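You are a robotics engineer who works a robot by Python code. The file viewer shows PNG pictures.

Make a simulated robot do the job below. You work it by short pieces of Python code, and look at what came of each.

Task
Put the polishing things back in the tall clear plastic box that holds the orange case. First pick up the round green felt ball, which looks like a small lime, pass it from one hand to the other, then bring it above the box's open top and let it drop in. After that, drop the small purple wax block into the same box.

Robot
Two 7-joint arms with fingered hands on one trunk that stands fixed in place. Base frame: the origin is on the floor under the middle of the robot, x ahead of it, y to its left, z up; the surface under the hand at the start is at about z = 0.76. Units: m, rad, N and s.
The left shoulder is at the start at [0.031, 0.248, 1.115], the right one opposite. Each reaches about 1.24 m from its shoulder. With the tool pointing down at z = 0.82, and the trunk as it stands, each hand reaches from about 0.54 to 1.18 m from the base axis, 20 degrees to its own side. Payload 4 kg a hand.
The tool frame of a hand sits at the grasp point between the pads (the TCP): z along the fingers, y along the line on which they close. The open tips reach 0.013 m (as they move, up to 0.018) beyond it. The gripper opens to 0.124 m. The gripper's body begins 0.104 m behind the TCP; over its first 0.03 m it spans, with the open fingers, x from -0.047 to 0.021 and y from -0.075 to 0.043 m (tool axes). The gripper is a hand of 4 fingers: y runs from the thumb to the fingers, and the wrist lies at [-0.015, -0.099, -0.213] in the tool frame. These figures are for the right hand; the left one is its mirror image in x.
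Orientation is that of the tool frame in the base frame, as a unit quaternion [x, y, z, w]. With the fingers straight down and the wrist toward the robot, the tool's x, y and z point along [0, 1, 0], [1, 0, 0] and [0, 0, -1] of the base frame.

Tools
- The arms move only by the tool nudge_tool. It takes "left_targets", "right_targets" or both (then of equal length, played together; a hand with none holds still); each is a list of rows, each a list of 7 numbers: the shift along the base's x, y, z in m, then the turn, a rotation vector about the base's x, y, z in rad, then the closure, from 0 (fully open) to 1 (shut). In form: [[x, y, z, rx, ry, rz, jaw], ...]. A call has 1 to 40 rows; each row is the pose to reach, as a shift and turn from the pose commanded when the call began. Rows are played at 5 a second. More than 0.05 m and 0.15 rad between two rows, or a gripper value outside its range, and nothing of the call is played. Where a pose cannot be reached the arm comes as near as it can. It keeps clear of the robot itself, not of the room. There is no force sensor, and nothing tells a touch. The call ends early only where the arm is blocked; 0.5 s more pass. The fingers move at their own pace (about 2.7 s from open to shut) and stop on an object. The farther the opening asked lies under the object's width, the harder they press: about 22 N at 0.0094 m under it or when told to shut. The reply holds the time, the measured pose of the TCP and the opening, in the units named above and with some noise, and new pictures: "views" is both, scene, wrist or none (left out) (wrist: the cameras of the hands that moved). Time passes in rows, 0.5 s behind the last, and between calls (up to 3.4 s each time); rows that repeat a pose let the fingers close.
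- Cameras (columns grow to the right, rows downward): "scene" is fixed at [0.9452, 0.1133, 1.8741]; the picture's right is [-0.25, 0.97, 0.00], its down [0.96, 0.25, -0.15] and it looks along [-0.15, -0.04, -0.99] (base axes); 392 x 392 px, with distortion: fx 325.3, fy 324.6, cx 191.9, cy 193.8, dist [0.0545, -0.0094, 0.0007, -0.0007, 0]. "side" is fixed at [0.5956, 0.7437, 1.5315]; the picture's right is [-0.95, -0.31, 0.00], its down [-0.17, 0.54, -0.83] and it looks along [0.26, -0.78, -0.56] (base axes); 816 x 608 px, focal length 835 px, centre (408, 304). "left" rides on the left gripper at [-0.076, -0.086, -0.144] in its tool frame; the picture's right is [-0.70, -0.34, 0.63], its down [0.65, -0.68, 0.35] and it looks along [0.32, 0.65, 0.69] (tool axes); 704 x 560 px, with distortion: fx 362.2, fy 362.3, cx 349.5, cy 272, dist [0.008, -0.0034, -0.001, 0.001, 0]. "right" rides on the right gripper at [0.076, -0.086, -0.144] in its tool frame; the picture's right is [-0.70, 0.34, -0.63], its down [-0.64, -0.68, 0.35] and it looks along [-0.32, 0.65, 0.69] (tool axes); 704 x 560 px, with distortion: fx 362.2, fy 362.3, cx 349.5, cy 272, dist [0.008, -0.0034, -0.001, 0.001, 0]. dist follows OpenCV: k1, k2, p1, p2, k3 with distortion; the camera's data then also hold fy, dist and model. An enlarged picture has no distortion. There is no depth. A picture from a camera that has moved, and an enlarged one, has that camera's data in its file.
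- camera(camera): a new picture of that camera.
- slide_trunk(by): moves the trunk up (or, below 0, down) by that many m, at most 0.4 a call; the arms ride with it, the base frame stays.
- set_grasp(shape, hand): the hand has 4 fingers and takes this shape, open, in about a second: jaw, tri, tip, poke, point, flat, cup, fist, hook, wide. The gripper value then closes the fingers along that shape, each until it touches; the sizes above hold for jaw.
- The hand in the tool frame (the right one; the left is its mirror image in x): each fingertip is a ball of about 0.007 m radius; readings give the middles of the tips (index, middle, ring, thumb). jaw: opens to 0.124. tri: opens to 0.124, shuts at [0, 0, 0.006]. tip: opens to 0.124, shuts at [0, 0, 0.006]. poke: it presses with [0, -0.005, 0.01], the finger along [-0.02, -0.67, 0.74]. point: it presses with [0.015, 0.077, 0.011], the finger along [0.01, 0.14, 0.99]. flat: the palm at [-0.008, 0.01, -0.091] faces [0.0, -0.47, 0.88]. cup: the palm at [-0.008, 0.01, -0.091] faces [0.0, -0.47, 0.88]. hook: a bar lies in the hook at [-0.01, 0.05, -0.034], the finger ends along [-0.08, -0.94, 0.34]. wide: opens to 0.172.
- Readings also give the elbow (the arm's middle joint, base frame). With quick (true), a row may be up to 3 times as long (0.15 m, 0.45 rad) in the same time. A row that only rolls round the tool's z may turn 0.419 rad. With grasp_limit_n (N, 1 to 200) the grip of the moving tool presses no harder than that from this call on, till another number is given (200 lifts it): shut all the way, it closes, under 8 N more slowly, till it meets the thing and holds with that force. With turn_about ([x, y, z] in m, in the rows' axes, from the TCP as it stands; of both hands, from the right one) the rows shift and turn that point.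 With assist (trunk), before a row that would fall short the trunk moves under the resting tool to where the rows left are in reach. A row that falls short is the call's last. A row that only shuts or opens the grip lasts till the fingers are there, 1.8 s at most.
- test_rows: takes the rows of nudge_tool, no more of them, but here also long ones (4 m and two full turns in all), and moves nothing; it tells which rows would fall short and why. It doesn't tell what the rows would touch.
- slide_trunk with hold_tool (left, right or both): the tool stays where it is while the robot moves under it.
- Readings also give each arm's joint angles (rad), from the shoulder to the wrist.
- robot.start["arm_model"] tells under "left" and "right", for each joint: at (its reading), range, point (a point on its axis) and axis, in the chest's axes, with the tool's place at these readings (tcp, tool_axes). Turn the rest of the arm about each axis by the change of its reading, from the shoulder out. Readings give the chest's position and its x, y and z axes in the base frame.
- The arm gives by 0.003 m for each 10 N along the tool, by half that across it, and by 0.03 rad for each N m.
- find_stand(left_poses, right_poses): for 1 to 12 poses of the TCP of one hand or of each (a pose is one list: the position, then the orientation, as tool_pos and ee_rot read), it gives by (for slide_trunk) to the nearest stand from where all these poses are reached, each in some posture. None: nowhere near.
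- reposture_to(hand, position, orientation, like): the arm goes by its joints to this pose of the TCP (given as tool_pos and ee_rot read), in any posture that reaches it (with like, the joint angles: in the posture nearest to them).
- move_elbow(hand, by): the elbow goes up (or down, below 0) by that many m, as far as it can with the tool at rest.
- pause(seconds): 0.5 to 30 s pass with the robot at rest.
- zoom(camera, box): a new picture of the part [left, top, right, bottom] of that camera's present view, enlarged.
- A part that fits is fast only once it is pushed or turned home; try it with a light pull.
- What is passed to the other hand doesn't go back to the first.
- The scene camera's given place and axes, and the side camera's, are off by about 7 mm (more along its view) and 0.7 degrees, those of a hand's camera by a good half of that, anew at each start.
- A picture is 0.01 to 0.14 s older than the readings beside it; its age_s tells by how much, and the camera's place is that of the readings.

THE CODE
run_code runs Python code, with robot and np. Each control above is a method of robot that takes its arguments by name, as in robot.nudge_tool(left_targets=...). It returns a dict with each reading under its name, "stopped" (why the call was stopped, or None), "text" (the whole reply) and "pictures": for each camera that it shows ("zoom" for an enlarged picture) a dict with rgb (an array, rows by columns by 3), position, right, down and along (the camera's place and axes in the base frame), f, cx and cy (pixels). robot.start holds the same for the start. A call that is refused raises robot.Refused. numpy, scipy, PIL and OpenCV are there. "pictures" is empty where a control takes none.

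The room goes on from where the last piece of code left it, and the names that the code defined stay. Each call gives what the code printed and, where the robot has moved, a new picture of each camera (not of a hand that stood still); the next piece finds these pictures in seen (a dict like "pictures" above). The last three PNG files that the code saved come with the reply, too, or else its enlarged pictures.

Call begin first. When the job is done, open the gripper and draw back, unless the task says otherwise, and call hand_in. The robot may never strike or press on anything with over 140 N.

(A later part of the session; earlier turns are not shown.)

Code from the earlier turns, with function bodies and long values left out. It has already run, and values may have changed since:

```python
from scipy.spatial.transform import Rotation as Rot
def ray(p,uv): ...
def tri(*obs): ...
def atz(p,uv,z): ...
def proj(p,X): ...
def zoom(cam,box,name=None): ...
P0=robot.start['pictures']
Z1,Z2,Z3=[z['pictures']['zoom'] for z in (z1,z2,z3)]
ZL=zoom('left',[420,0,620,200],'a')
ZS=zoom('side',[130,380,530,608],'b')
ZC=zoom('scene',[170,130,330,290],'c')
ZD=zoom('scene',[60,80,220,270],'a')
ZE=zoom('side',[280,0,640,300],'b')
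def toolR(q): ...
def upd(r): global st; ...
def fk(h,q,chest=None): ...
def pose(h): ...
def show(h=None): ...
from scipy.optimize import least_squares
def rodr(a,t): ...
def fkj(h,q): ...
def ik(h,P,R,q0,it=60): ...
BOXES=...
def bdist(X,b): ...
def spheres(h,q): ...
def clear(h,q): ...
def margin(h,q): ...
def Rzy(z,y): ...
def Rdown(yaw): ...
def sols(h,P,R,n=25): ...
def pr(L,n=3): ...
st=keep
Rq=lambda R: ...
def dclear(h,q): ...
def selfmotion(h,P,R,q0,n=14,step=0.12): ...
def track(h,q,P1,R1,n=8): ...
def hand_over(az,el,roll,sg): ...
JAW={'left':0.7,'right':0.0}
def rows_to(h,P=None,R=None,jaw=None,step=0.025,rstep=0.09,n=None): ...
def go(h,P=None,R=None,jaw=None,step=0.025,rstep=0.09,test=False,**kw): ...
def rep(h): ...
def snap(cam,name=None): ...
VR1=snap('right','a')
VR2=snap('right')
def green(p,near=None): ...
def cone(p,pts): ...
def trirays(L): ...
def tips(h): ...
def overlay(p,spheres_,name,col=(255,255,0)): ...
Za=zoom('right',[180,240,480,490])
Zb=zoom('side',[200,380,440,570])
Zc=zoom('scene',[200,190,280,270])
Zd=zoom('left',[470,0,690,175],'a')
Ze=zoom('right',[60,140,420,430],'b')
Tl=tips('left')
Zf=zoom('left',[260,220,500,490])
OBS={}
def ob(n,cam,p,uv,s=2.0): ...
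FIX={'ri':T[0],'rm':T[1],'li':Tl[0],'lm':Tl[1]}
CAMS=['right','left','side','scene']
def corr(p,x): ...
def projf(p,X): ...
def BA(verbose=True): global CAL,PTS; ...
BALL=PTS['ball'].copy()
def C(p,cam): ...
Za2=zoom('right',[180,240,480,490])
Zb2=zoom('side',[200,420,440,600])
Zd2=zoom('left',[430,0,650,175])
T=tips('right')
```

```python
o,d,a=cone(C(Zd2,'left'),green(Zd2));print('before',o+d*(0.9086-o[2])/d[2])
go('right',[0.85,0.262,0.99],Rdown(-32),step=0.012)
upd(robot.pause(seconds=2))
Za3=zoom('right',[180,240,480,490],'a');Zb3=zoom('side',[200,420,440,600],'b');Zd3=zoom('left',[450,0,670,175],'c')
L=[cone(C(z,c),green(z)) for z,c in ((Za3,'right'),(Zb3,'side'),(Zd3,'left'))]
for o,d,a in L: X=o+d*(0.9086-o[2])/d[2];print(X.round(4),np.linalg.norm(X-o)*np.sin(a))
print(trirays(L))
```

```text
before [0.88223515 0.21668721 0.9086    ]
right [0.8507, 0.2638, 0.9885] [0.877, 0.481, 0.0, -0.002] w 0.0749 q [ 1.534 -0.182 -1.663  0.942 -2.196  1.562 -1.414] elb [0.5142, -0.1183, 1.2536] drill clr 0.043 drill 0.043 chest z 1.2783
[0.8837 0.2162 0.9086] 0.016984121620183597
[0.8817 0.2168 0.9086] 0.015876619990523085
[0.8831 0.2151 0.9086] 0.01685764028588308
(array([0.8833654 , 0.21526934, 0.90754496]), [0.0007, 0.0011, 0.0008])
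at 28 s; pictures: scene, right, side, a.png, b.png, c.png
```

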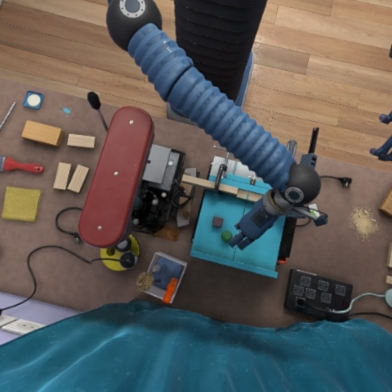

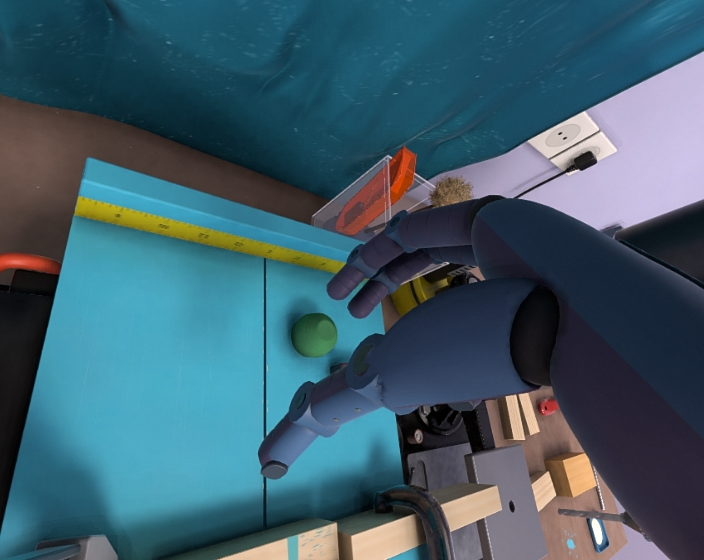

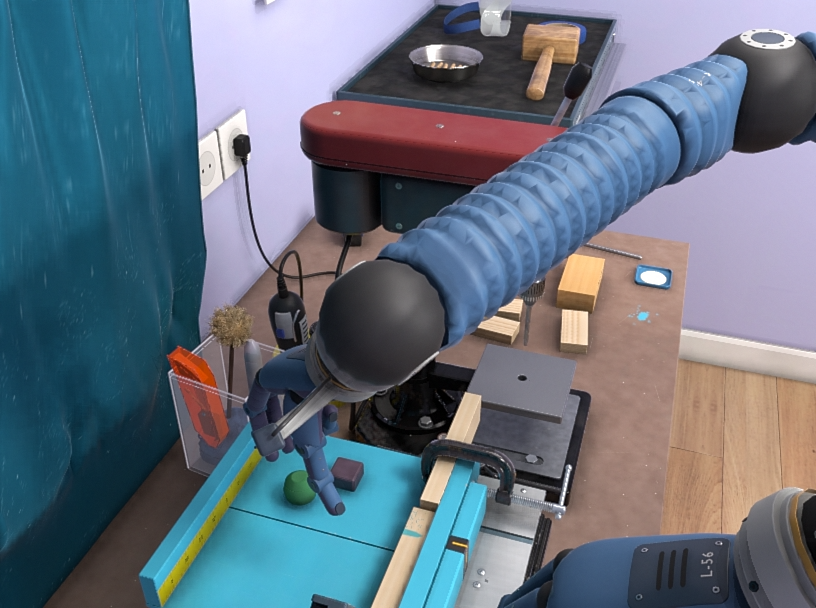

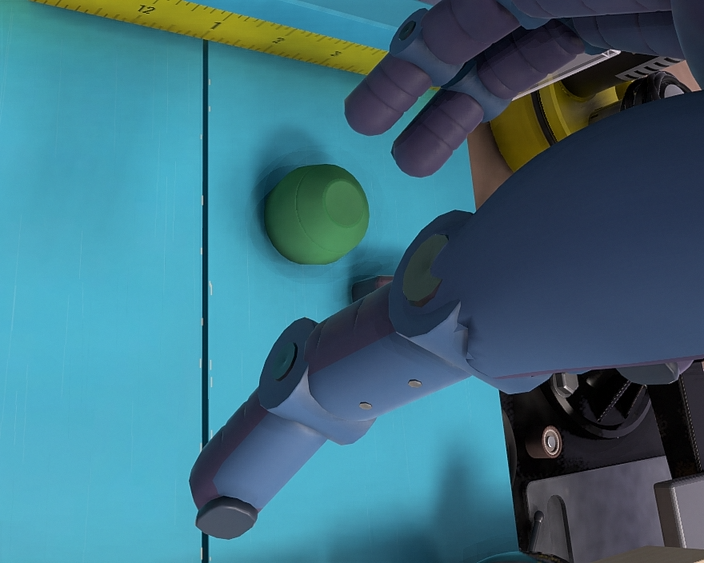

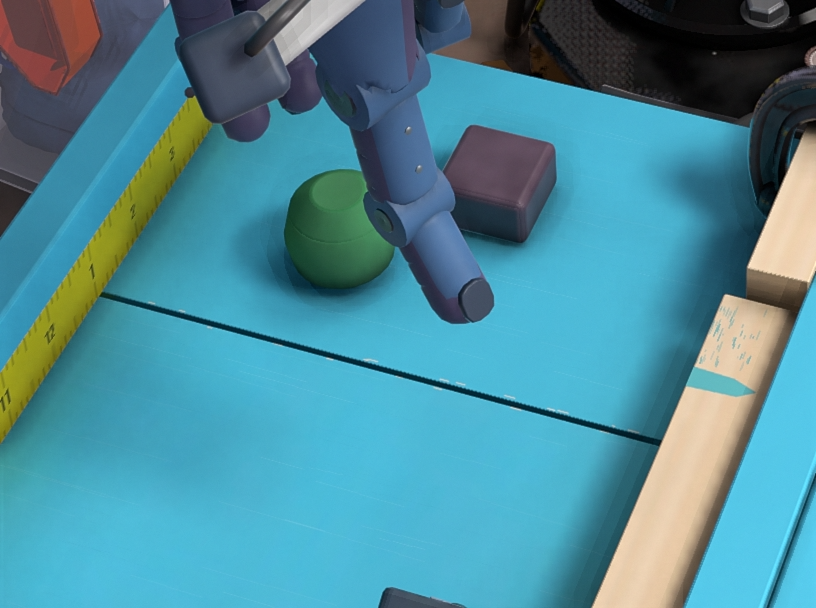

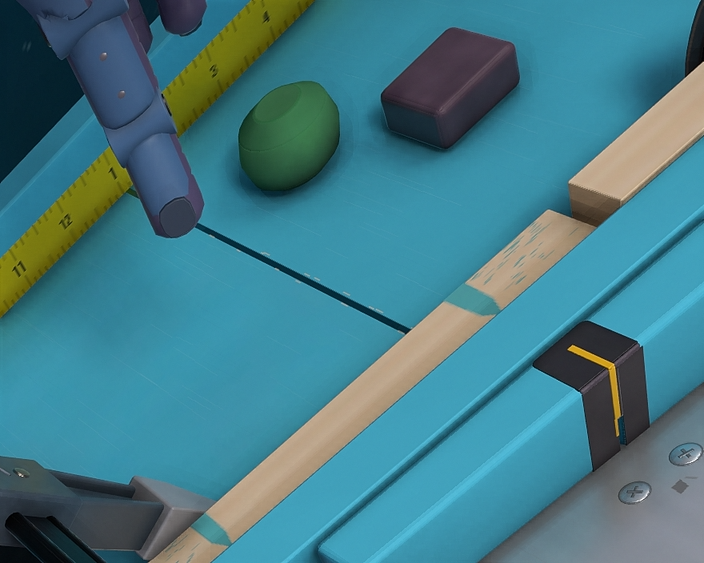

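```python
BALL=np.array([0.8833,0.2155,0.908])
def drill_d(X):
    a=np.array([0.709,-0.0736]);b=np.array([0.949,-0.074]);u=np.clip((X[:,:2]-a)@(b-a)/((b-a)@(b-a)),0,1)
    dxy=np.linalg.norm(X[:,:2]-(a+u[:,None]*(b-a)),axis=1)-0.048
    dz=np.maximum(np.maximum(X[:,2]-1.192,1.145-X[:,2]),0)
    d1=np.hypot(np.maximum(dxy,0),dz)
    d2=bdist(X,([0.672,-0.115,1.06],[0.99,-0.035,1.15]));d3=bdist(X,([0.655,-0.09,1.06],[0.68,-0.058,1.13]))
    return np.minimum(np.minimum(d1,d2),np.minimum(d3,bdist(X,BOXES['knob'])))
def dclear(h,q):
    p,R,pts,_=fkj(h,q);u=np.linspace(0,1,40)[:,None]
    f=pts[3]+(pts[5]-pts[3])*u;S=spheres(h,q)
    return round(float(min((drill_d(f)-0.055).min(),(drill_d(S[:,:3])-S[:,3]).min())),3)
qR=np.array(st['right_joint angles']);print('now',dclear('right',qR))
for yaw in (-32,-45,-55):
  for lean in (0,12):
    R=Rot.from_rotvec(np.radians([-lean,0,0])).as_matrix()@Rdown(yaw)
    L=selfmotion('right',BALL+[0,0,0.005],R,qR)
    print('yaw',yaw,'lean',lean,R[:,2].round(2))
    for q in L:
        if -2.25<q[2]<-1.45: print('  ',q.round(2),fkj('right',q)[2][3].round(2),round(margin('right',q),2),dclear('right',q))
Zt=zoom('scene',[100,20,260,180],'a')
```

```text
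now 0.057
yaw -32 lean 0 [ 0.  0. -1.]
   [ 1.65 -0.23 -2.16  0.87 -1.78  1.23 -1.35] [ 0.51 -0.1   1.3 ] 0.17 0.049
   [ 1.61 -0.2  -2.05  0.87 -1.89  1.28 -1.37] [ 0.51 -0.11  1.28] 0.2 0.037
   [ 1.56 -0.18 -1.94  0.87 -2.01  1.34 -1.39] [ 0.52 -0.12  1.26] 0.22 0.028
   [ 1.5  -0.16 -1.83  0.87 -2.12  1.39 -1.42] [ 0.52 -0.13  1.23] 0.24 0.023
   [ 1.45 -0.15 -1.71  0.87 -2.24  1.44 -1.45] [ 0.52 -0.13  1.21] 0.25 0.022
   [ 1.4  -0.15 -1.6   0.87 -2.35  1.48 -1.49] [ 0.51 -0.13  1.19] 0.26 0.02
   [ 1.34 -0.15 -1.49  0.87 -2.47  1.52 -1.53] [ 0.51 -0.13  1.17] 0.25 0.021
yaw -32 lean 12 [ 0.   -0.21 -0.98]
   [ 1.58 -0.32 -2.14  0.7  -1.89  1.4  -1.49] [ 0.5  -0.05  1.26] 0.08 0.079
   [ 1.54 -0.3  -2.03  0.7  -2.01  1.44 -1.51] [ 0.5  -0.06  1.25] 0.1 0.072
   [ 1.5  -0.28 -1.91  0.7  -2.13  1.49 -1.53] [ 0.5  -0.06  1.23] 0.12 0.067
   [ 1.46 -0.27 -1.8   0.7  -2.26  1.53 -1.56] [ 0.5  -0.07  1.21] 0.13 0.064
   [ 1.41 -0.26 -1.68  0.7  -2.38  1.56 -1.59] [ 0.5  -0.07  1.2 ] 0.14 0.061
   [ 1.37 -0.26 -1.57  0.7  -2.5   1.59 -1.63] [ 0.49 -0.07  1.18] 0.14 0.06
   [ 1.32 -0.26 -1.46  0.7  -2.63  1.62 -1.67] [ 0.49 -0.07  1.16] 0.14 0.063
yaw -45 lean 0 [ 0.  0. -1.]
   [ 1.62 -0.28 -2.16  0.74 -1.73  1.36 -1.24] [ 0.5  -0.07  1.28] 0.12 0.063
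   [ 1.58 -0.26 -2.04  0.74 -1.85  1.41 -1.25] [ 0.51 -0.08  1.26] 0.14 0.054
   [ 1.53 -0.24 -1.93  0.74 -1.98  1.46 -1.27] [ 0.51 -0.09  1.25] 0.16 0.047
   [ 1.49 -0.23 -1.81  0.74 -2.1   1.51 -1.29] [ 0.51 -0.09  1.23] 0.17 0.043
   [ 1.44 -0.22 -1.7   0.74 -2.22  1.55 -1.32] [ 0.51 -0.1   1.21] 0.18 0.042
   [ 1.39 -0.21 -1.59  0.74 -2.34  1.58 -1.35] [ 0.5  -0.1   1.19] 0.19 0.04
   [ 1.35 -0.22 -1.48  0.74 -2.46  1.62 -1.39] [ 0.5  -0.1   1.17] 0.18 0.04
yaw -45 lean 12 [ 0.   -0.21 -0.98]
   [ 1.43 -0.36 -1.8   0.52 -2.25  1.61 -1.45] [ 0.48 -0.03  1.2 ] 0.04 0.095
   [ 1.4  -0.36 -1.68  0.52 -2.38  1.64 -1.47] [ 0.48 -0.03  1.19] 0.04 0.093
   [ 1.36 -0.36 -1.57  0.52 -2.51  1.66 -1.5 ] [ 0.48 -0.03  1.18] 0.05 0.093
   [ 1.33 -0.36 -1.45  0.52 -2.64  1.68 -1.53] [ 0.47 -0.03  1.17] 0.04 0.095
yaw -55 lean 0 [ 0.  0. -1.]
   [ 1.58 -0.33 -2.15  0.62 -1.7   1.46 -1.17] [ 0.49 -0.04  1.26] 0.07 0.077
   [ 1.54 -0.32 -2.03  0.62 -1.83  1.5  -1.18] [ 0.49 -0.05  1.25] 0.09 0.07
   [ 1.51 -0.3  -1.92  0.62 -1.95  1.54 -1.19] [ 0.5  -0.06  1.23] 0.1 0.066
   [ 1.47 -0.29 -1.8   0.62 -2.08  1.58 -1.21] [ 0.5  -0.06  1.22] 0.11 0.063
   [ 1.43 -0.28 -1.69  0.62 -2.2   1.62 -1.23] [ 0.49 -0.06  1.2 ] 0.12 0.061
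   [ 1.39 -0.28 -1.57  0.62 -2.33  1.65 -1.26] [ 0.49 -0.06  1.19] 0.12 0.059
   [ 1.35 -0.28 -1.46  0.62 -2.45  1.68 -1.29] [ 0.49 -0.06  1.17] 0.12 0.06
yaw -55 lean 12 [ 0.   -0.21 -0.98]
at 28 s; pictures: a.png
```

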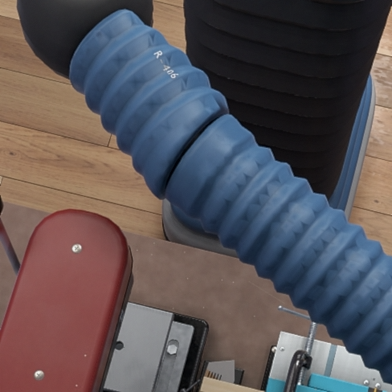

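```python
go('right',[0.87,0.235,0.99],Rdown(-48),jaw=0.48,step=0.012,rstep=0.06)
go('right',[BALL[0],BALL[1],0.955],Rdown(-48),step=0.01)
def look3(bR=[180,240,480,490],bS=[200,400,440,580],bL=[450,0,670,175],extra=[]):
    global Lz
    Lz={'right':zoom('right',bR),'side':zoom('side',bS),'left':zoom('left',bL)}
    T=tips('right')
    for (c,z),n in zip(Lz.items(),'abc'): overlay(C(z,c),[(t,0.007) for t in T[[0,1,3]]]+extra,n)
look3(extra=[(BALL,0.0165)])
```

```text
right [0.8702, 0.2336, 0.9907] [0.933, 0.361, 0.0, 0.002] w 0.0655 q [ 1.529 -0.218 -1.658  0.812 -2.171  1.672 -1.281] elb [0.5101, -0.0996, 1.2545] drill clr 0.058 drill 0.042 chest z 1.2782
right [0.8839, 0.2172, 0.9558] [0.934, 0.357, -0.002, 0.003] w 0.0655 q [ 1.494 -0.213 -1.684  0.773 -2.183  1.625 -1.29 ] elb [0.5079, -0.103, 1.2335] drill clr 0.043 drill 0.026 chest z 1.2783
at 31 s; pictures: scene, right, side, a.png, b.png, c.png
```

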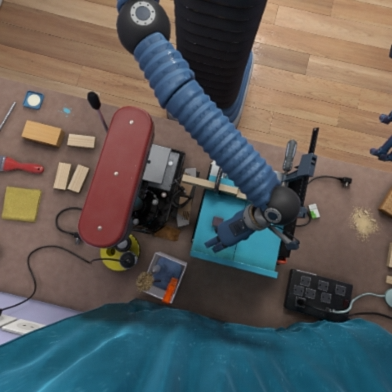

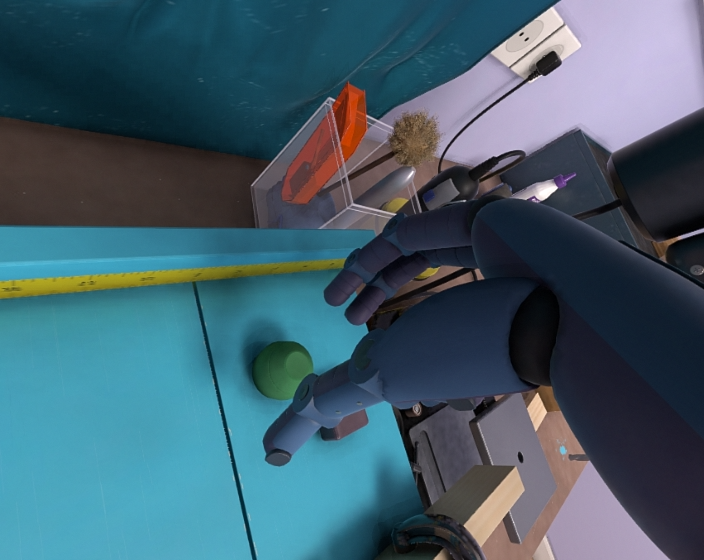

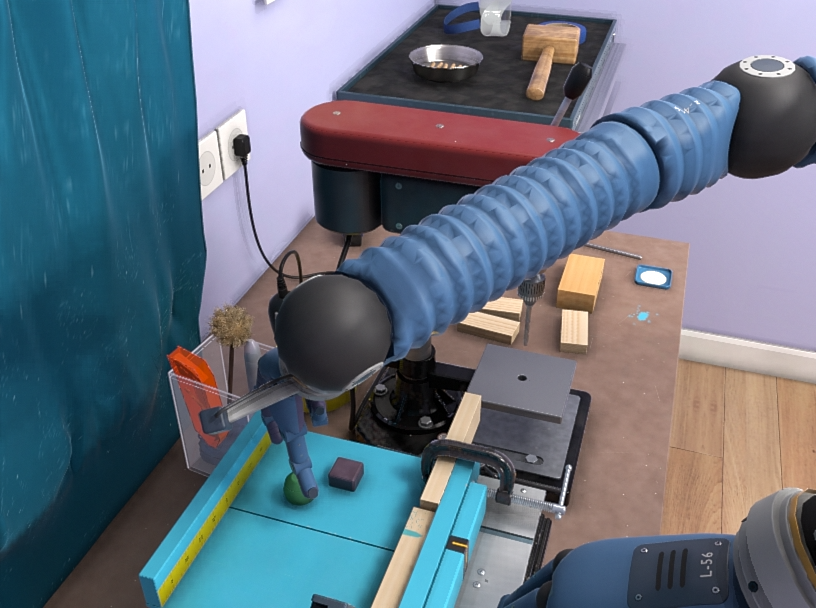

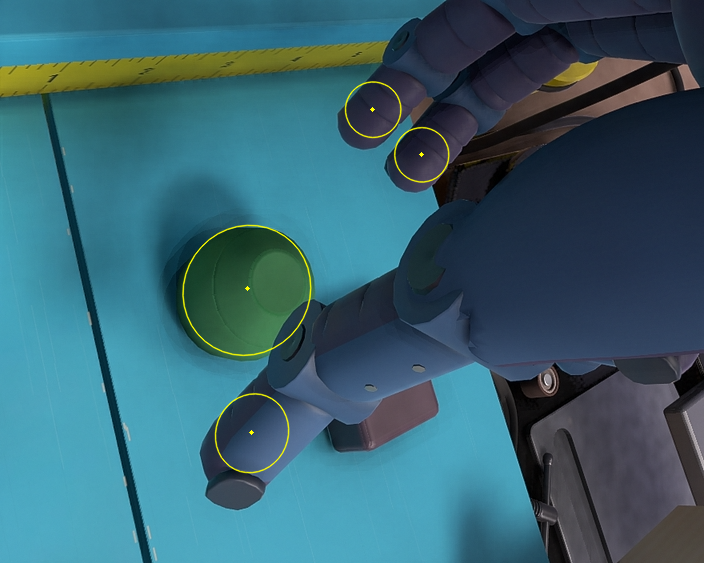

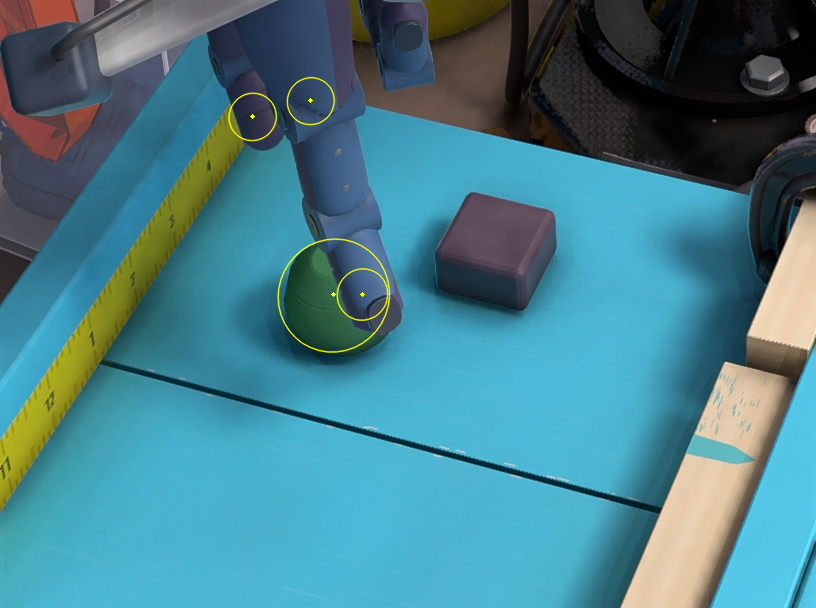

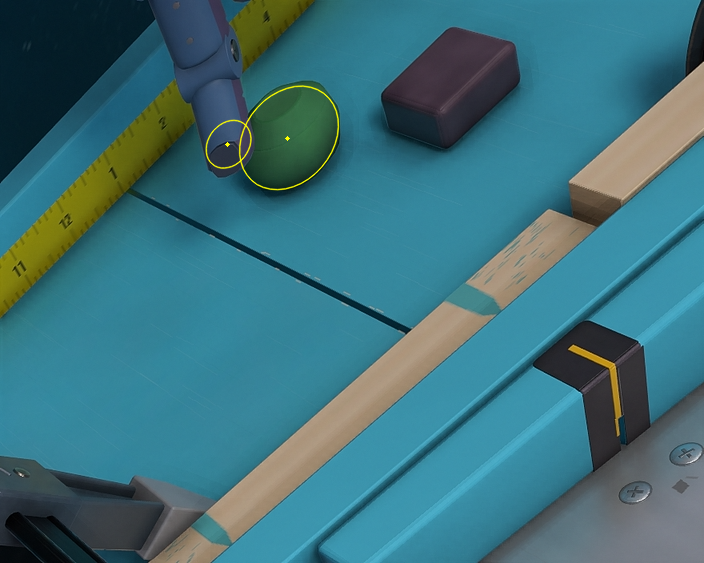

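```python
go('right',[0.8828,0.216,0.9135],Rdown(-48),step=0.008)
look3(extra=[(BALL,0.0165)])
p,R=pose('right');print('ball in tool',R.T@(BALL-p))
```

```text
right [0.8841, 0.215, 0.9137] [0.934, 0.358, 0.001, -0.001] w 0.0655 q [ 1.442 -0.215 -1.686  0.757 -2.224  1.587 -1.271] elb [0.5069, -0.1035, 1.2098] drill clr 0.043 drill 0.025 chest z 1.2789
ball in tool [-0.00027557 -0.00090006  0.00570035]
at 33 s; pictures: scene, right, side, a.png, b.png, c.png
```

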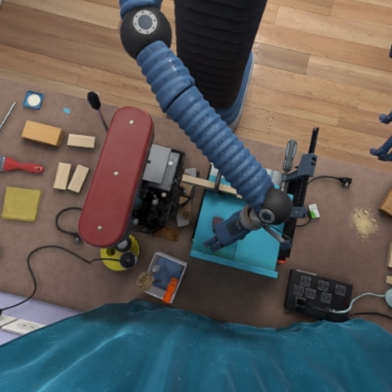

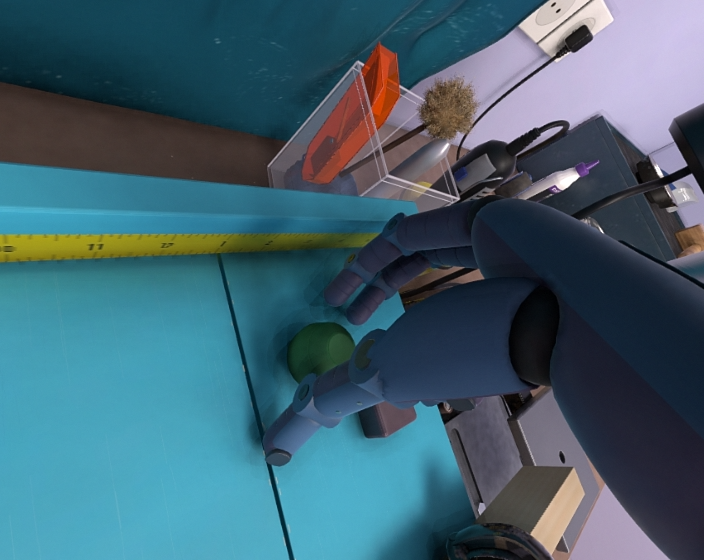

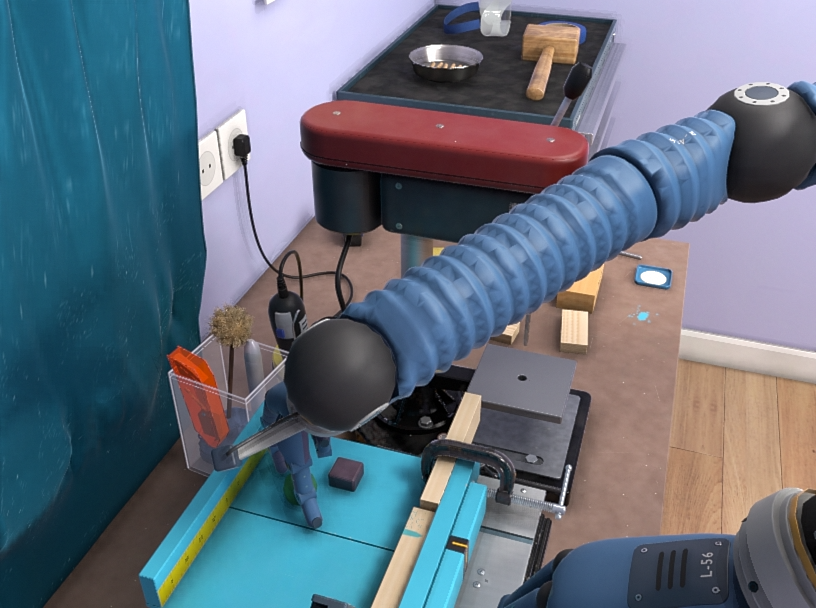

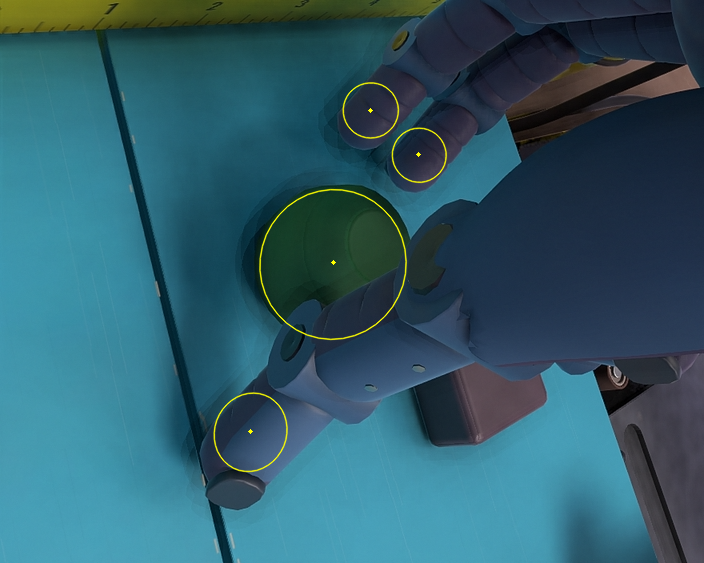

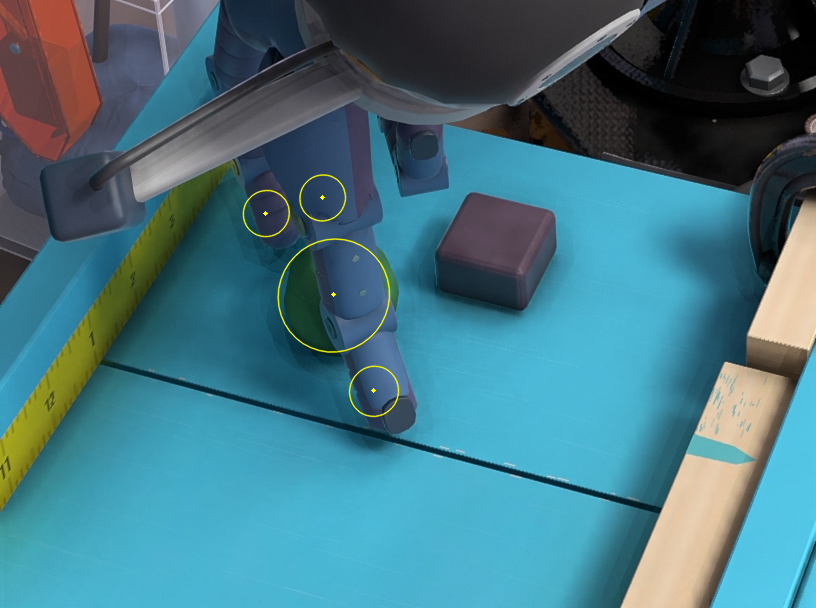

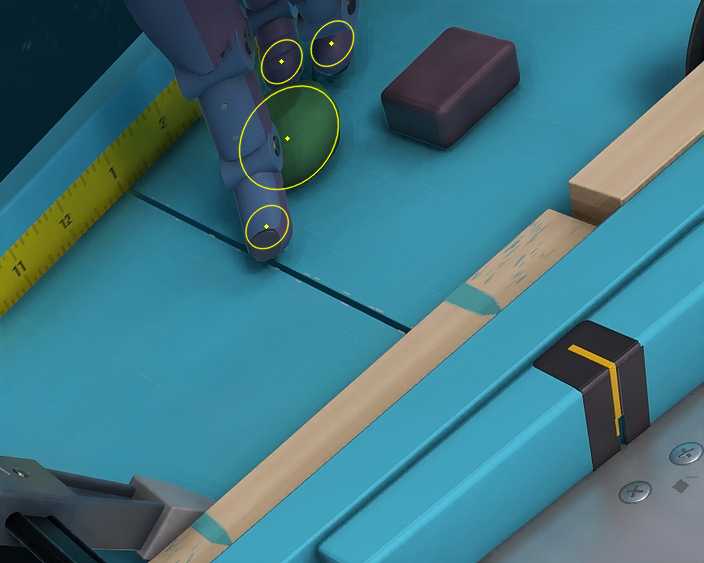

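```python
r=upd(robot.nudge_tool(right_targets=[[0,0,0,0,0,0,0.62]]));print(r['right_grip_width'])
r=upd(robot.nudge_tool(right_targets=[[0,0,0,0,0,0,1.0]]*3,grasp_limit_n=7));JAW['right']=1.0
print(r['right_grip_width'],r['right_fingertips'])
r=upd(robot.pause(seconds=1));print(r['right_grip_width'],r['right_fingertips'])
look3(extra=[(BALL,0.0165)])
```

```text
0.0454
0.033 [[0.0086, 0.0235, 0.0044], [-0.0087, 0.0248, 0.0035], [-0.024, -0.0083, -0.0738], [-0.0014, -0.0214, 0.0082]]
0.0317 [[0.0088, 0.0242, 0.0043], [-0.0098, 0.0224, 0.0044], [-0.0244, -0.0061, -0.0787], [-0.0006, -0.0213, 0.0079]]
at 37 s; pictures: scene, right, side, a.png, b.png, c.png
```

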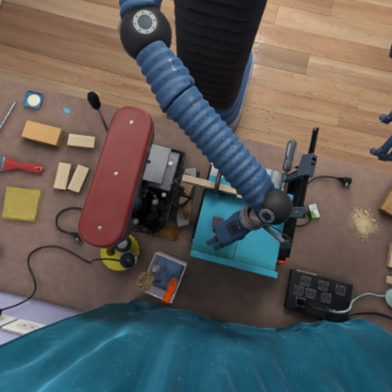

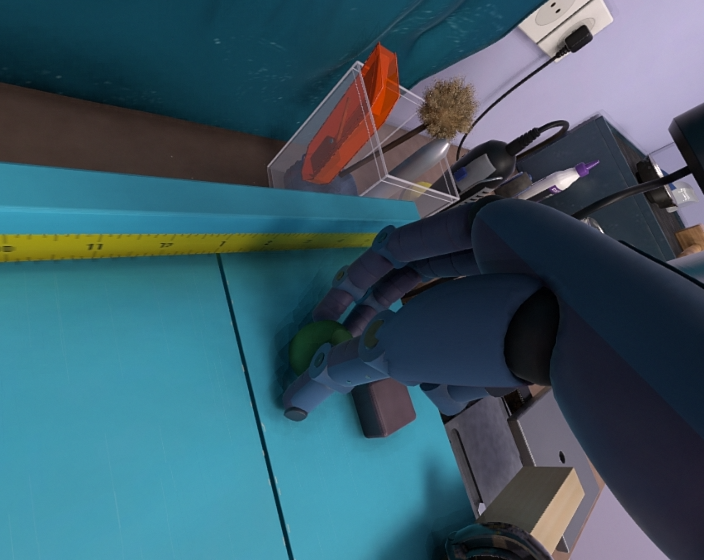

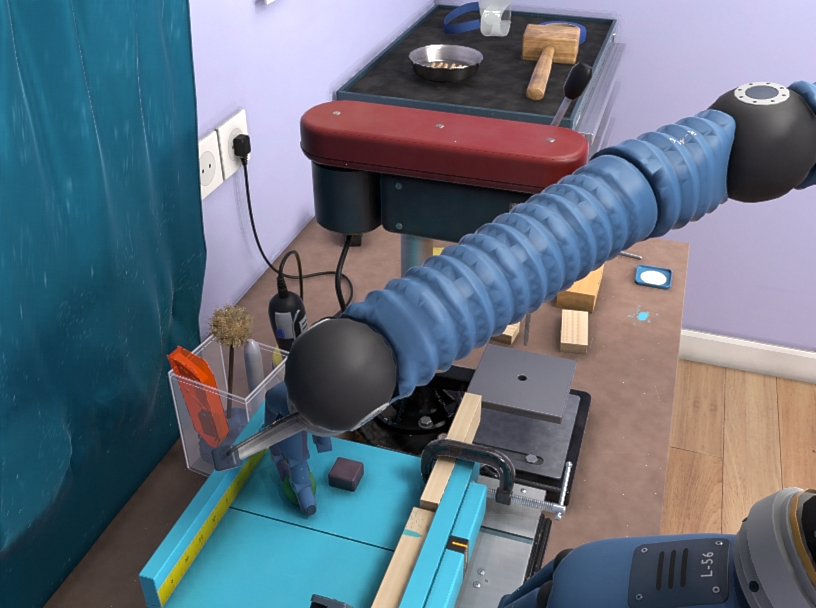

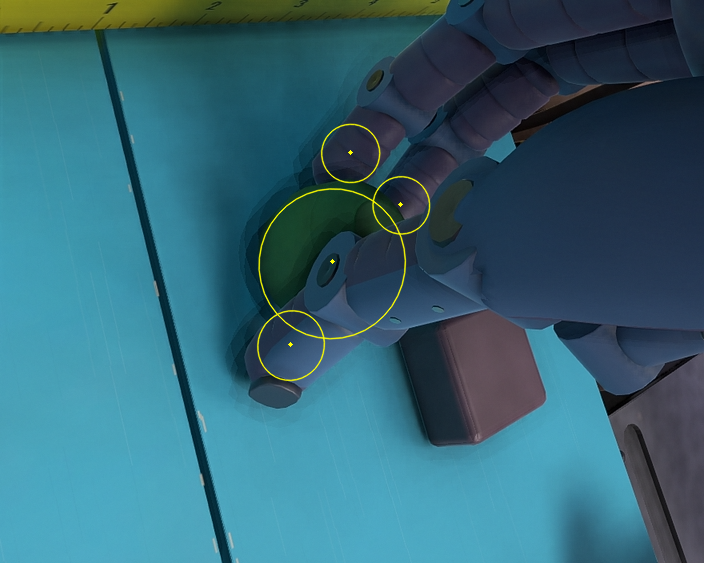

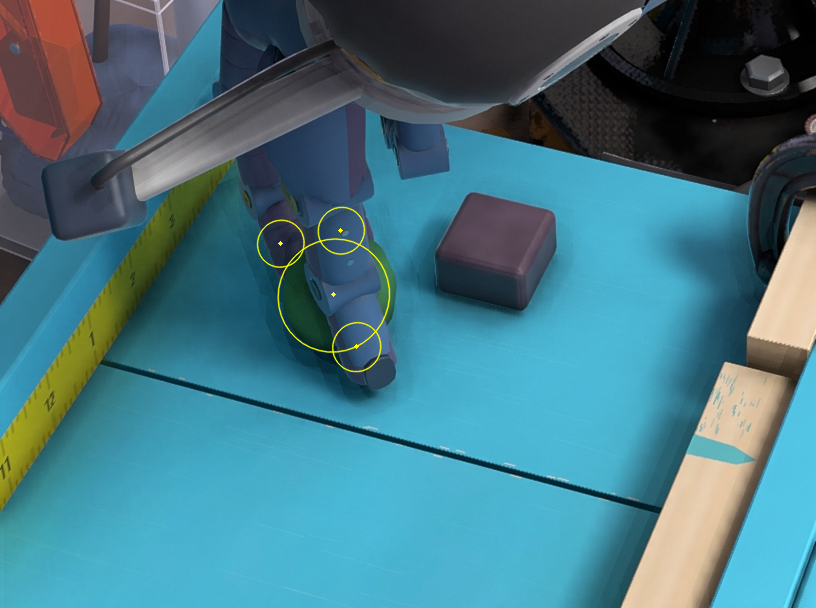

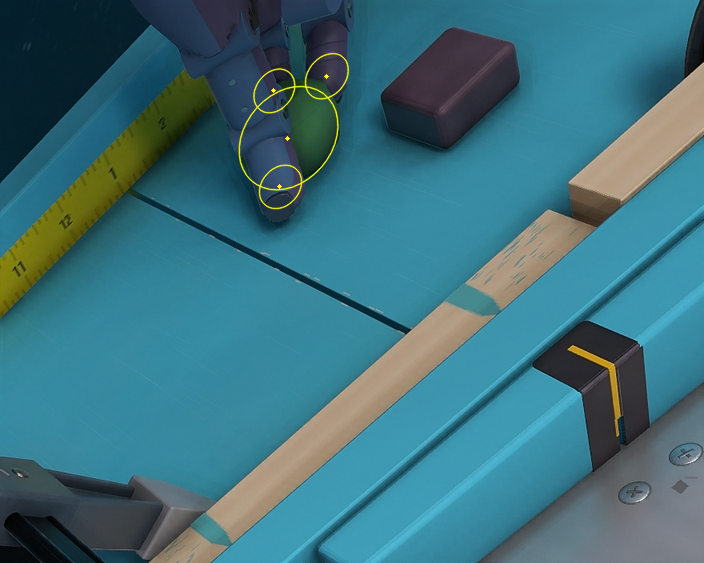

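```python
go('right',[0.883,0.217,0.935],Rdown(-48),step=0.006)
print(st['right_fingertips'])
if st['right_grip_width']>0.028:
    go('right',[0.865,0.25,1.02],Rdown(-35),step=0.015,rstep=0.05)
    print(st['right_fingertips'])
p,R=pose('right');Bh=p+R@np.array([0,0.001,0.0055])
def around(cam,X,half,name=None,pic=None):
    pic=pic or snap(cam);u=proj(C(pic,cam),X);H,W=pic['rgb'].shape[:2];hh=half*H/W
    x=float(np.clip(u[0],half,W-half));y=float(np.clip(u[1],hh,H-hh))
    return zoom(cam,[int(x-half),int(y-hh),int(x+half),int(y+hh)],name)
def lookat(X,cams=(('right',120),('side',90),('left',100)),extra=[],hands=('right',)):
    global Lz;Lz={}
    for (c,hf),n in zip(cams,'abc'):
        z=around(c,X,hf);Lz[c]=z
        overlay(C(z,c),[(t,0.007) for h in hands for t in tips(h)[[0,1,3]]]+extra,n)
lookat(Bh,extra=[(Bh,0.0165)])
```

```text
right [0.8816, 0.2176, 0.934] [0.934, 0.358, 0.002, -0.001] w 0.0307 q [ 1.464 -0.211 -1.679  0.775 -2.211  1.607 -1.272] elb [0.5088, -0.1039, 1.2224] drill clr 0.042 drill 0.025 chest z 1.2789
[[0.009, 0.023, 0.0052], [-0.0098, 0.0224, 0.0044], [-0.0244, -0.0061, -0.0787], [-0.0006, -0.0213, 0.0079]]
right [0.8641, 0.2515, 1.0221] [0.886, 0.464, -0.003, 0.001] w 0.0303 q [ 1.566 -0.18  -1.651  0.909 -2.168  1.588 -1.429] elb [0.5154, -0.1173, 1.2714] drill clr 0.064 drill 0.051 chest z 1.2789
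[[0.009, 0.023, 0.0052], [-0.0098, 0.0224, 0.0044], [-0.0244, -0.0061, -0.0787], [-0.0012, -0.0208, 0.0082]]
at 39 s; pictures: scene, right, side, a.png, b.png, c.png
```

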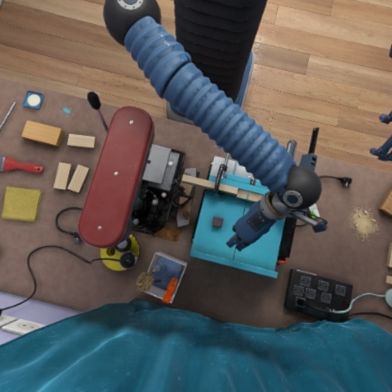

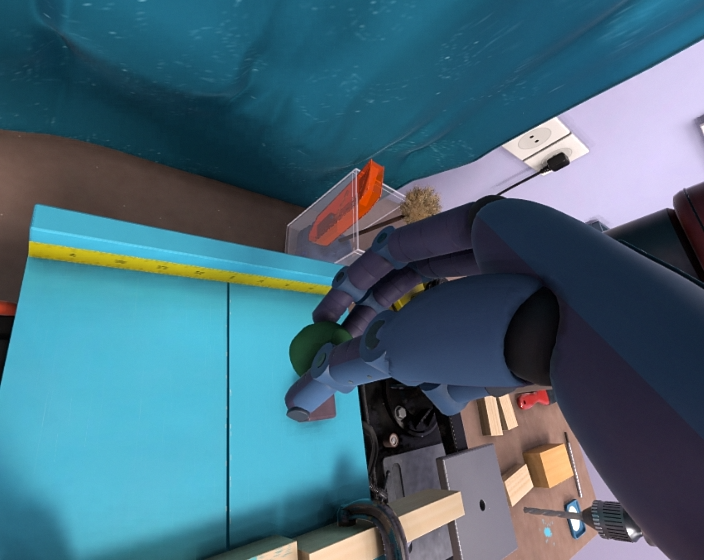

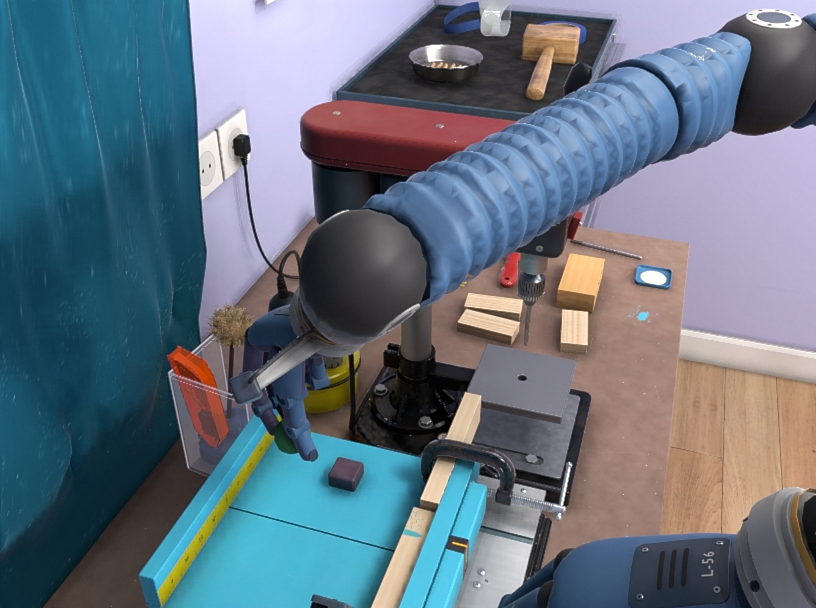

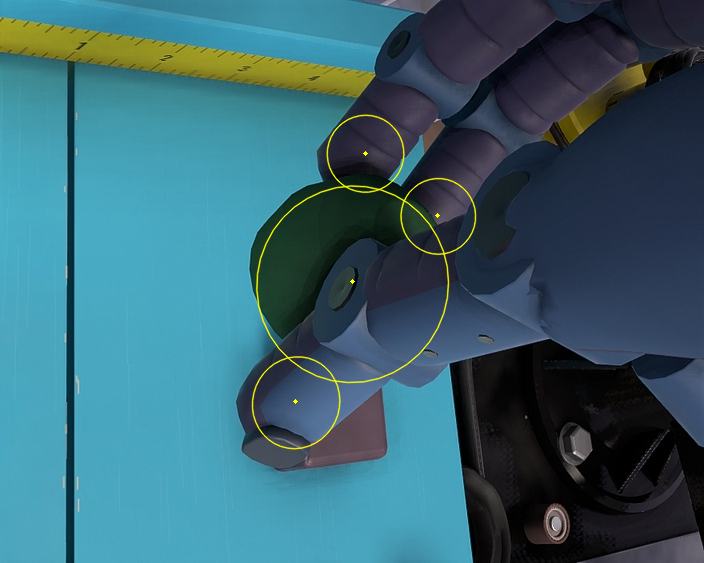

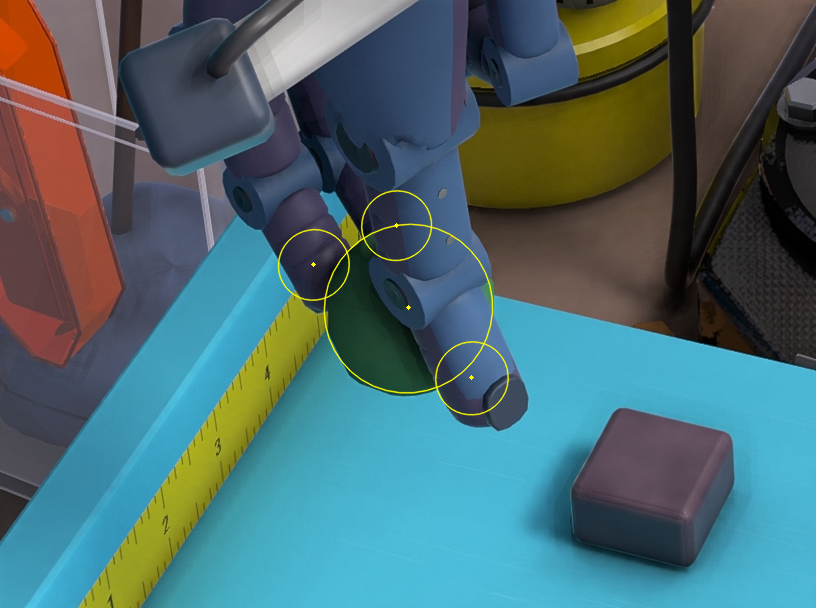

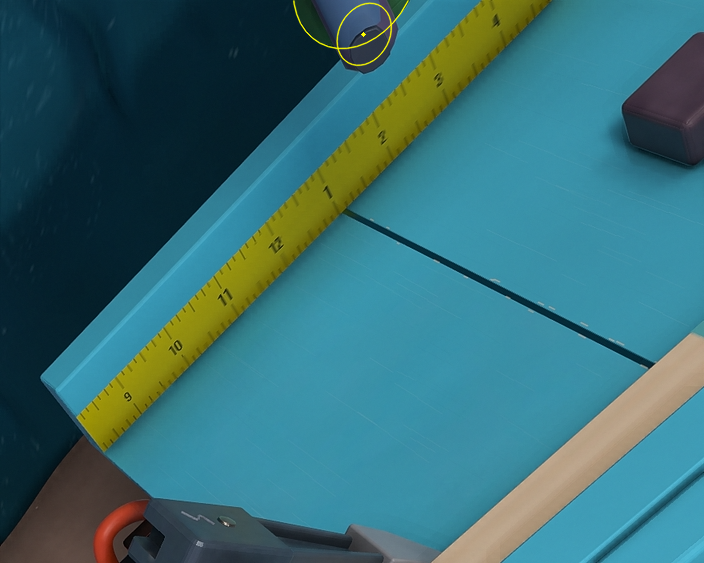

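```python
qR=np.array(st['right_joint angles']);qL=np.array(st['left_joint angles'])
for H,az,el in (([0.80,0.28,1.20],75,-10),([0.78,0.28,1.22],80,-10)):
    RR,RL=hand_over(az,el,-90,1);H=np.array(H)
    q1,m1,c1=track('right',qR,[0.83,0.27,1.22],Rdown(-20));q1,m1,c1=track('right',q1,H,RR)
    print(H,az,el,m1,c1);print(RR.round(2));print(RL.round(2))
    for q in selfmotion('right',H,RR,q1,n=6,step=0.2): print('  R',q.round(2),fkj('right',q)[2][3].round(2),round(margin('right',q),2),dclear('right',q))
    q2,m2,c2=track('left',qL,H,RL);print(m2,c2)
    for q in selfmotion('left',H,RL,q2,n=4,step=0.2): print('  L',q.round(2),fkj('left',q)[2][3].round(2),round(margin('left',q),2),clear('left',q))
```

```text
[0.8  0.28 1.2 ] 75 -10 0.2855838395556829 0.003
[[ 0.97 -0.04  0.25]
 [-0.26 -0.17  0.95]
 [ 0.   -0.98 -0.17]]
[[-0.04  0.97 -0.25]
 [-0.17 -0.26 -0.95]
 [-0.98  0.    0.17]]
  R [ 1.95  0.18 -2.01  1.43 -0.87  0.56 -0.38] [ 0.5  -0.3   1.46] 0.56 0.106
  R [ 1.86  0.22 -1.87  1.43 -1.07  0.64 -0.27] [ 0.51 -0.32  1.42] 0.62 0.087
  R [ 1.75  0.24 -1.71  1.43 -1.25  0.75 -0.2 ] [ 0.52 -0.33  1.37] 0.64 0.063
  R [ 1.63  0.25 -1.54  1.43 -1.42  0.87 -0.16] [ 0.52 -0.33  1.31] 0.65 0.038
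  R [ 1.5   0.23 -1.36  1.43 -1.57  1.01 -0.14] [ 0.52 -0.33  1.25] 0.63 0.013
  R [ 1.38  0.19 -1.18  1.43 -1.71  1.14 -0.16] [ 0.52 -0.31  1.19] 0.59 -0.001
  R [ 1.26  0.13 -1.    1.43 -1.85  1.28 -0.19] [ 0.51 -0.28  1.14] 0.53 0.005
  R [ 1.16  0.05 -0.82  1.43 -1.99  1.42 -0.24] [ 0.5  -0.24  1.09] 0.45 -0.007
  R [ 1.07 -0.05 -0.66  1.43 -2.15  1.54 -0.31] [ 0.48 -0.2   1.05] 0.35 -0.002
  R [ 0.99 -0.16 -0.5   1.43 -2.3   1.66 -0.4 ] [ 0.45 -0.14  1.03] 0.24 0.014
  R [ 0.94 -0.28 -0.35  1.43 -2.47  1.76 -0.5 ] [ 0.43 -0.09  1.01] 0.12 0.035
0.41804276965987874 0.041
  L [ 0.96  0.92 -0.88  1.44  2.83 -0.8   0.14] [0.3  0.65 1.1 ] 0.03 (np.float64(0.137), 'sledfront')
  L [ 0.87  0.86 -0.7   1.44  2.66 -0.83  0.26] [0.3  0.63 1.07] 0.21 (np.float64(0.122), 'sledfront')
  L [ 0.79  0.78 -0.53  1.44  2.48 -0.89  0.37] [0.3  0.61 1.03] 0.39 (np.float64(0.097), 'sledfront')
  L [ 0.73  0.69 -0.37  1.44  2.3  -0.97  0.47] [0.31 0.57 0.99] 0.57 (np.float64(0.07), 'sledfront')
  L [ 0.69  0.58 -0.2   1.44  2.12 -1.06  0.56] [0.32 0.53 0.96] 0.74 (np.float64(0.041), 'sledfront')
  L [ 0.67  0.46 -0.04  1.44  1.95 -1.18  0.62] [0.33 0.48 0.93] 0.82 (np.float64(0.017), 'sledfront')
  L [ 0.68  0.33  0.11  1.44  1.78 -1.32  0.67] [0.34 0.42 0.92] 0.69 (np.float64(0.006), 'sledfront')
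  L [ 0.7   0.19  0.27  1.44  1.63 -1.46  0.69] [0.36 0.36 0.91] 0.54 (np.float64(-0.005), 'sledfront')
  L [ 0.75  0.07  0.43  1.44  1.47 -1.61  0.68] [0.39 0.3  0.92] 0.4 (np.float64(-0.013), 'sledfront')
[0.78 0.28 1.22] 80 -10 0.2854468262470782 0.008
[[ 0.98 -0.03  0.17]
 [-0.17 -0.17  0.97]
 [ 0.   -0.98 -0.17]]
[[-0.03  0.98 -0.17]
 [-0.17 -0.17 -0.97]
 [-0.98  0.    0.17]]
  R [ 1.96  0.2  -1.98  1.44 -0.79  0.61 -0.5 ] [ 0.49 -0.31  1.46] 0.58 0.118
  R [ 1.87  0.23 -1.85  1.44 -0.99  0.69 -0.39] [ 0.5  -0.33  1.42] 0.63 0.099
  R [ 1.76  0.25 -1.69  1.44 -1.17  0.79 -0.31] [ 0.51 -0.34  1.37] 0.65 0.076
  R [ 1.64  0.26 -1.52  1.44 -1.34  0.91 -0.26] [ 0.52 -0.34  1.32] 0.66 0.05
  R [ 1.51  0.24 -1.34  1.44 -1.5   1.04 -0.23] [ 0.52 -0.33  1.26] 0.64 0.025
  R [ 1.39  0.2  -1.16  1.44 -1.64  1.18 -0.23] [ 0.52 -0.31  1.2 ] 0.6 0.006
  R [ 1.28  0.13 -0.98  1.44 -1.78  1.32 -0.25] [ 0.51 -0.28  1.15] 0.54 0.005
  R [ 1.17  0.05 -0.81  1.44 -1.93  1.46 -0.29] [ 0.5  -0.24  1.1 ] 0.45 0.003
  R [ 1.08 -0.05 -0.64  1.44 -2.08  1.59 -0.36] [ 0.48 -0.2   1.06] 0.35 0.003
  R [ 1.01 -0.16 -0.49  1.44 -2.24  1.71 -0.44] [ 0.46 -0.14  1.04] 0.24 0.017
  R [ 0.96 -0.28 -0.34  1.44 -2.41  1.81 -0.54] [ 0.43 -0.09  1.02] 0.12 0.037
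0.40762398324942106 0.059
  L [ 0.9   0.97 -0.82  1.57  2.79 -0.66  0.2 ] [0.27 0.67 1.1 ] 0.07 (np.float64(0.151), 'sledfront')
  L [ 0.81  0.91 -0.65  1.57  2.61 -0.69  0.32] [0.27 0.65 1.07] 0.25 (np.float64(0.135), 'sledfront')
  L [ 0.73  0.84 -0.49  1.57  2.43 -0.75  0.45] [0.27 0.63 1.03] 0.44 (np.float64(0.116), 'sledfront')
  L [ 0.67  0.74 -0.34  1.57  2.24 -0.83  0.56] [0.28 0.59 0.99] 0.62 (np.float64(0.09), 'sledfront')
  L [ 0.63  0.63 -0.19  1.57  2.07 -0.94  0.65] [0.29 0.55 0.96] 0.79 (np.float64(0.059), 'sledfront')
  L [ 0.62  0.5  -0.04  1.57  1.9  -1.07  0.71] [0.3  0.5  0.92] 0.9 (np.float64(0.031), 'sledfront')
  L [ 0.62  0.36  0.11  1.57  1.74 -1.21  0.75] [0.32 0.44 0.9 ] 0.76 (np.float64(0.013), 'sledfront')
  L [ 0.65  0.22  0.26  1.57  1.6  -1.37  0.77] [0.34 0.37 0.9 ] 0.62 (np.float64(0.005), 'sledfront')
  L [ 0.7   0.08  0.41  1.57  1.45 -1.53  0.76] [0.37 0.31 0.9 ] 0.48 (np.float64(0.003), 'sledfront')
at 39 s; pictures: none, as the robot has not moved
```

```python
H=np.array([0.78,0.31,1.25]);RR,RL=hand_over(78,-8,-90,1)
go('right',[0.83,0.28,1.15],Rdown(-22),step=0.02,rstep=0.06)
go('right',[0.79,0.30,1.25],Rdown(-10),step=0.02,rstep=0.06)
p0,R0=pose('right');rv=Rot.from_matrix(RR@R0.T).as_rotvec();print(np.degrees(np.linalg.norm(rv)))
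go('right',H,RR,test=True)
for u in (0.33,0.66):
    if dclear('right',np.array(st['right_joint angles']))>0.05 and st['right_grip_width']>0.028:
        go('right',p0+(H-p0)*u,Rot.from_rotvec(rv*u).as_matrix()@R0,rstep=0.07)
print(st['right_fingertips'])
```

```text
right [0.8288, 0.2792, 1.1486] [0.83, 0.558, 0.0, -0.002] w 0.0276 q [ 1.703 -0.143 -1.569  1.045 -2.096  1.607 -1.588] elb [0.5148, -0.1344, 1.3433] drill clr 0.115 knob 0.115 chest z 1.2753
right [0.7912, 0.298, 1.2502] [0.767, 0.642, 0.0, 0.002] w 0.0276 q [ 1.803 -0.124 -1.501  1.121 -2.028  1.595 -1.751] elb [0.5093, -0.1492, 1.4008] drill clr 0.159 knob 0.159 chest z 1.2799
116.84920721311643
every row is in reach
right fingertips at the last pose, as now bent (base frame): [[0.79, 0.311, 1.226], [0.772, 0.315, 1.227], [0.741, 0.241, 1.266], [0.782, 0.321, 1.267]]
[[0.009, 0.023, 0.0052], [-0.0084, 0.0222, 0.0055], [-0.0244, -0.0061, -0.0787], [0.0005, -0.0184, 0.0075]]
at 43 s; pictures: scene, right, side
```

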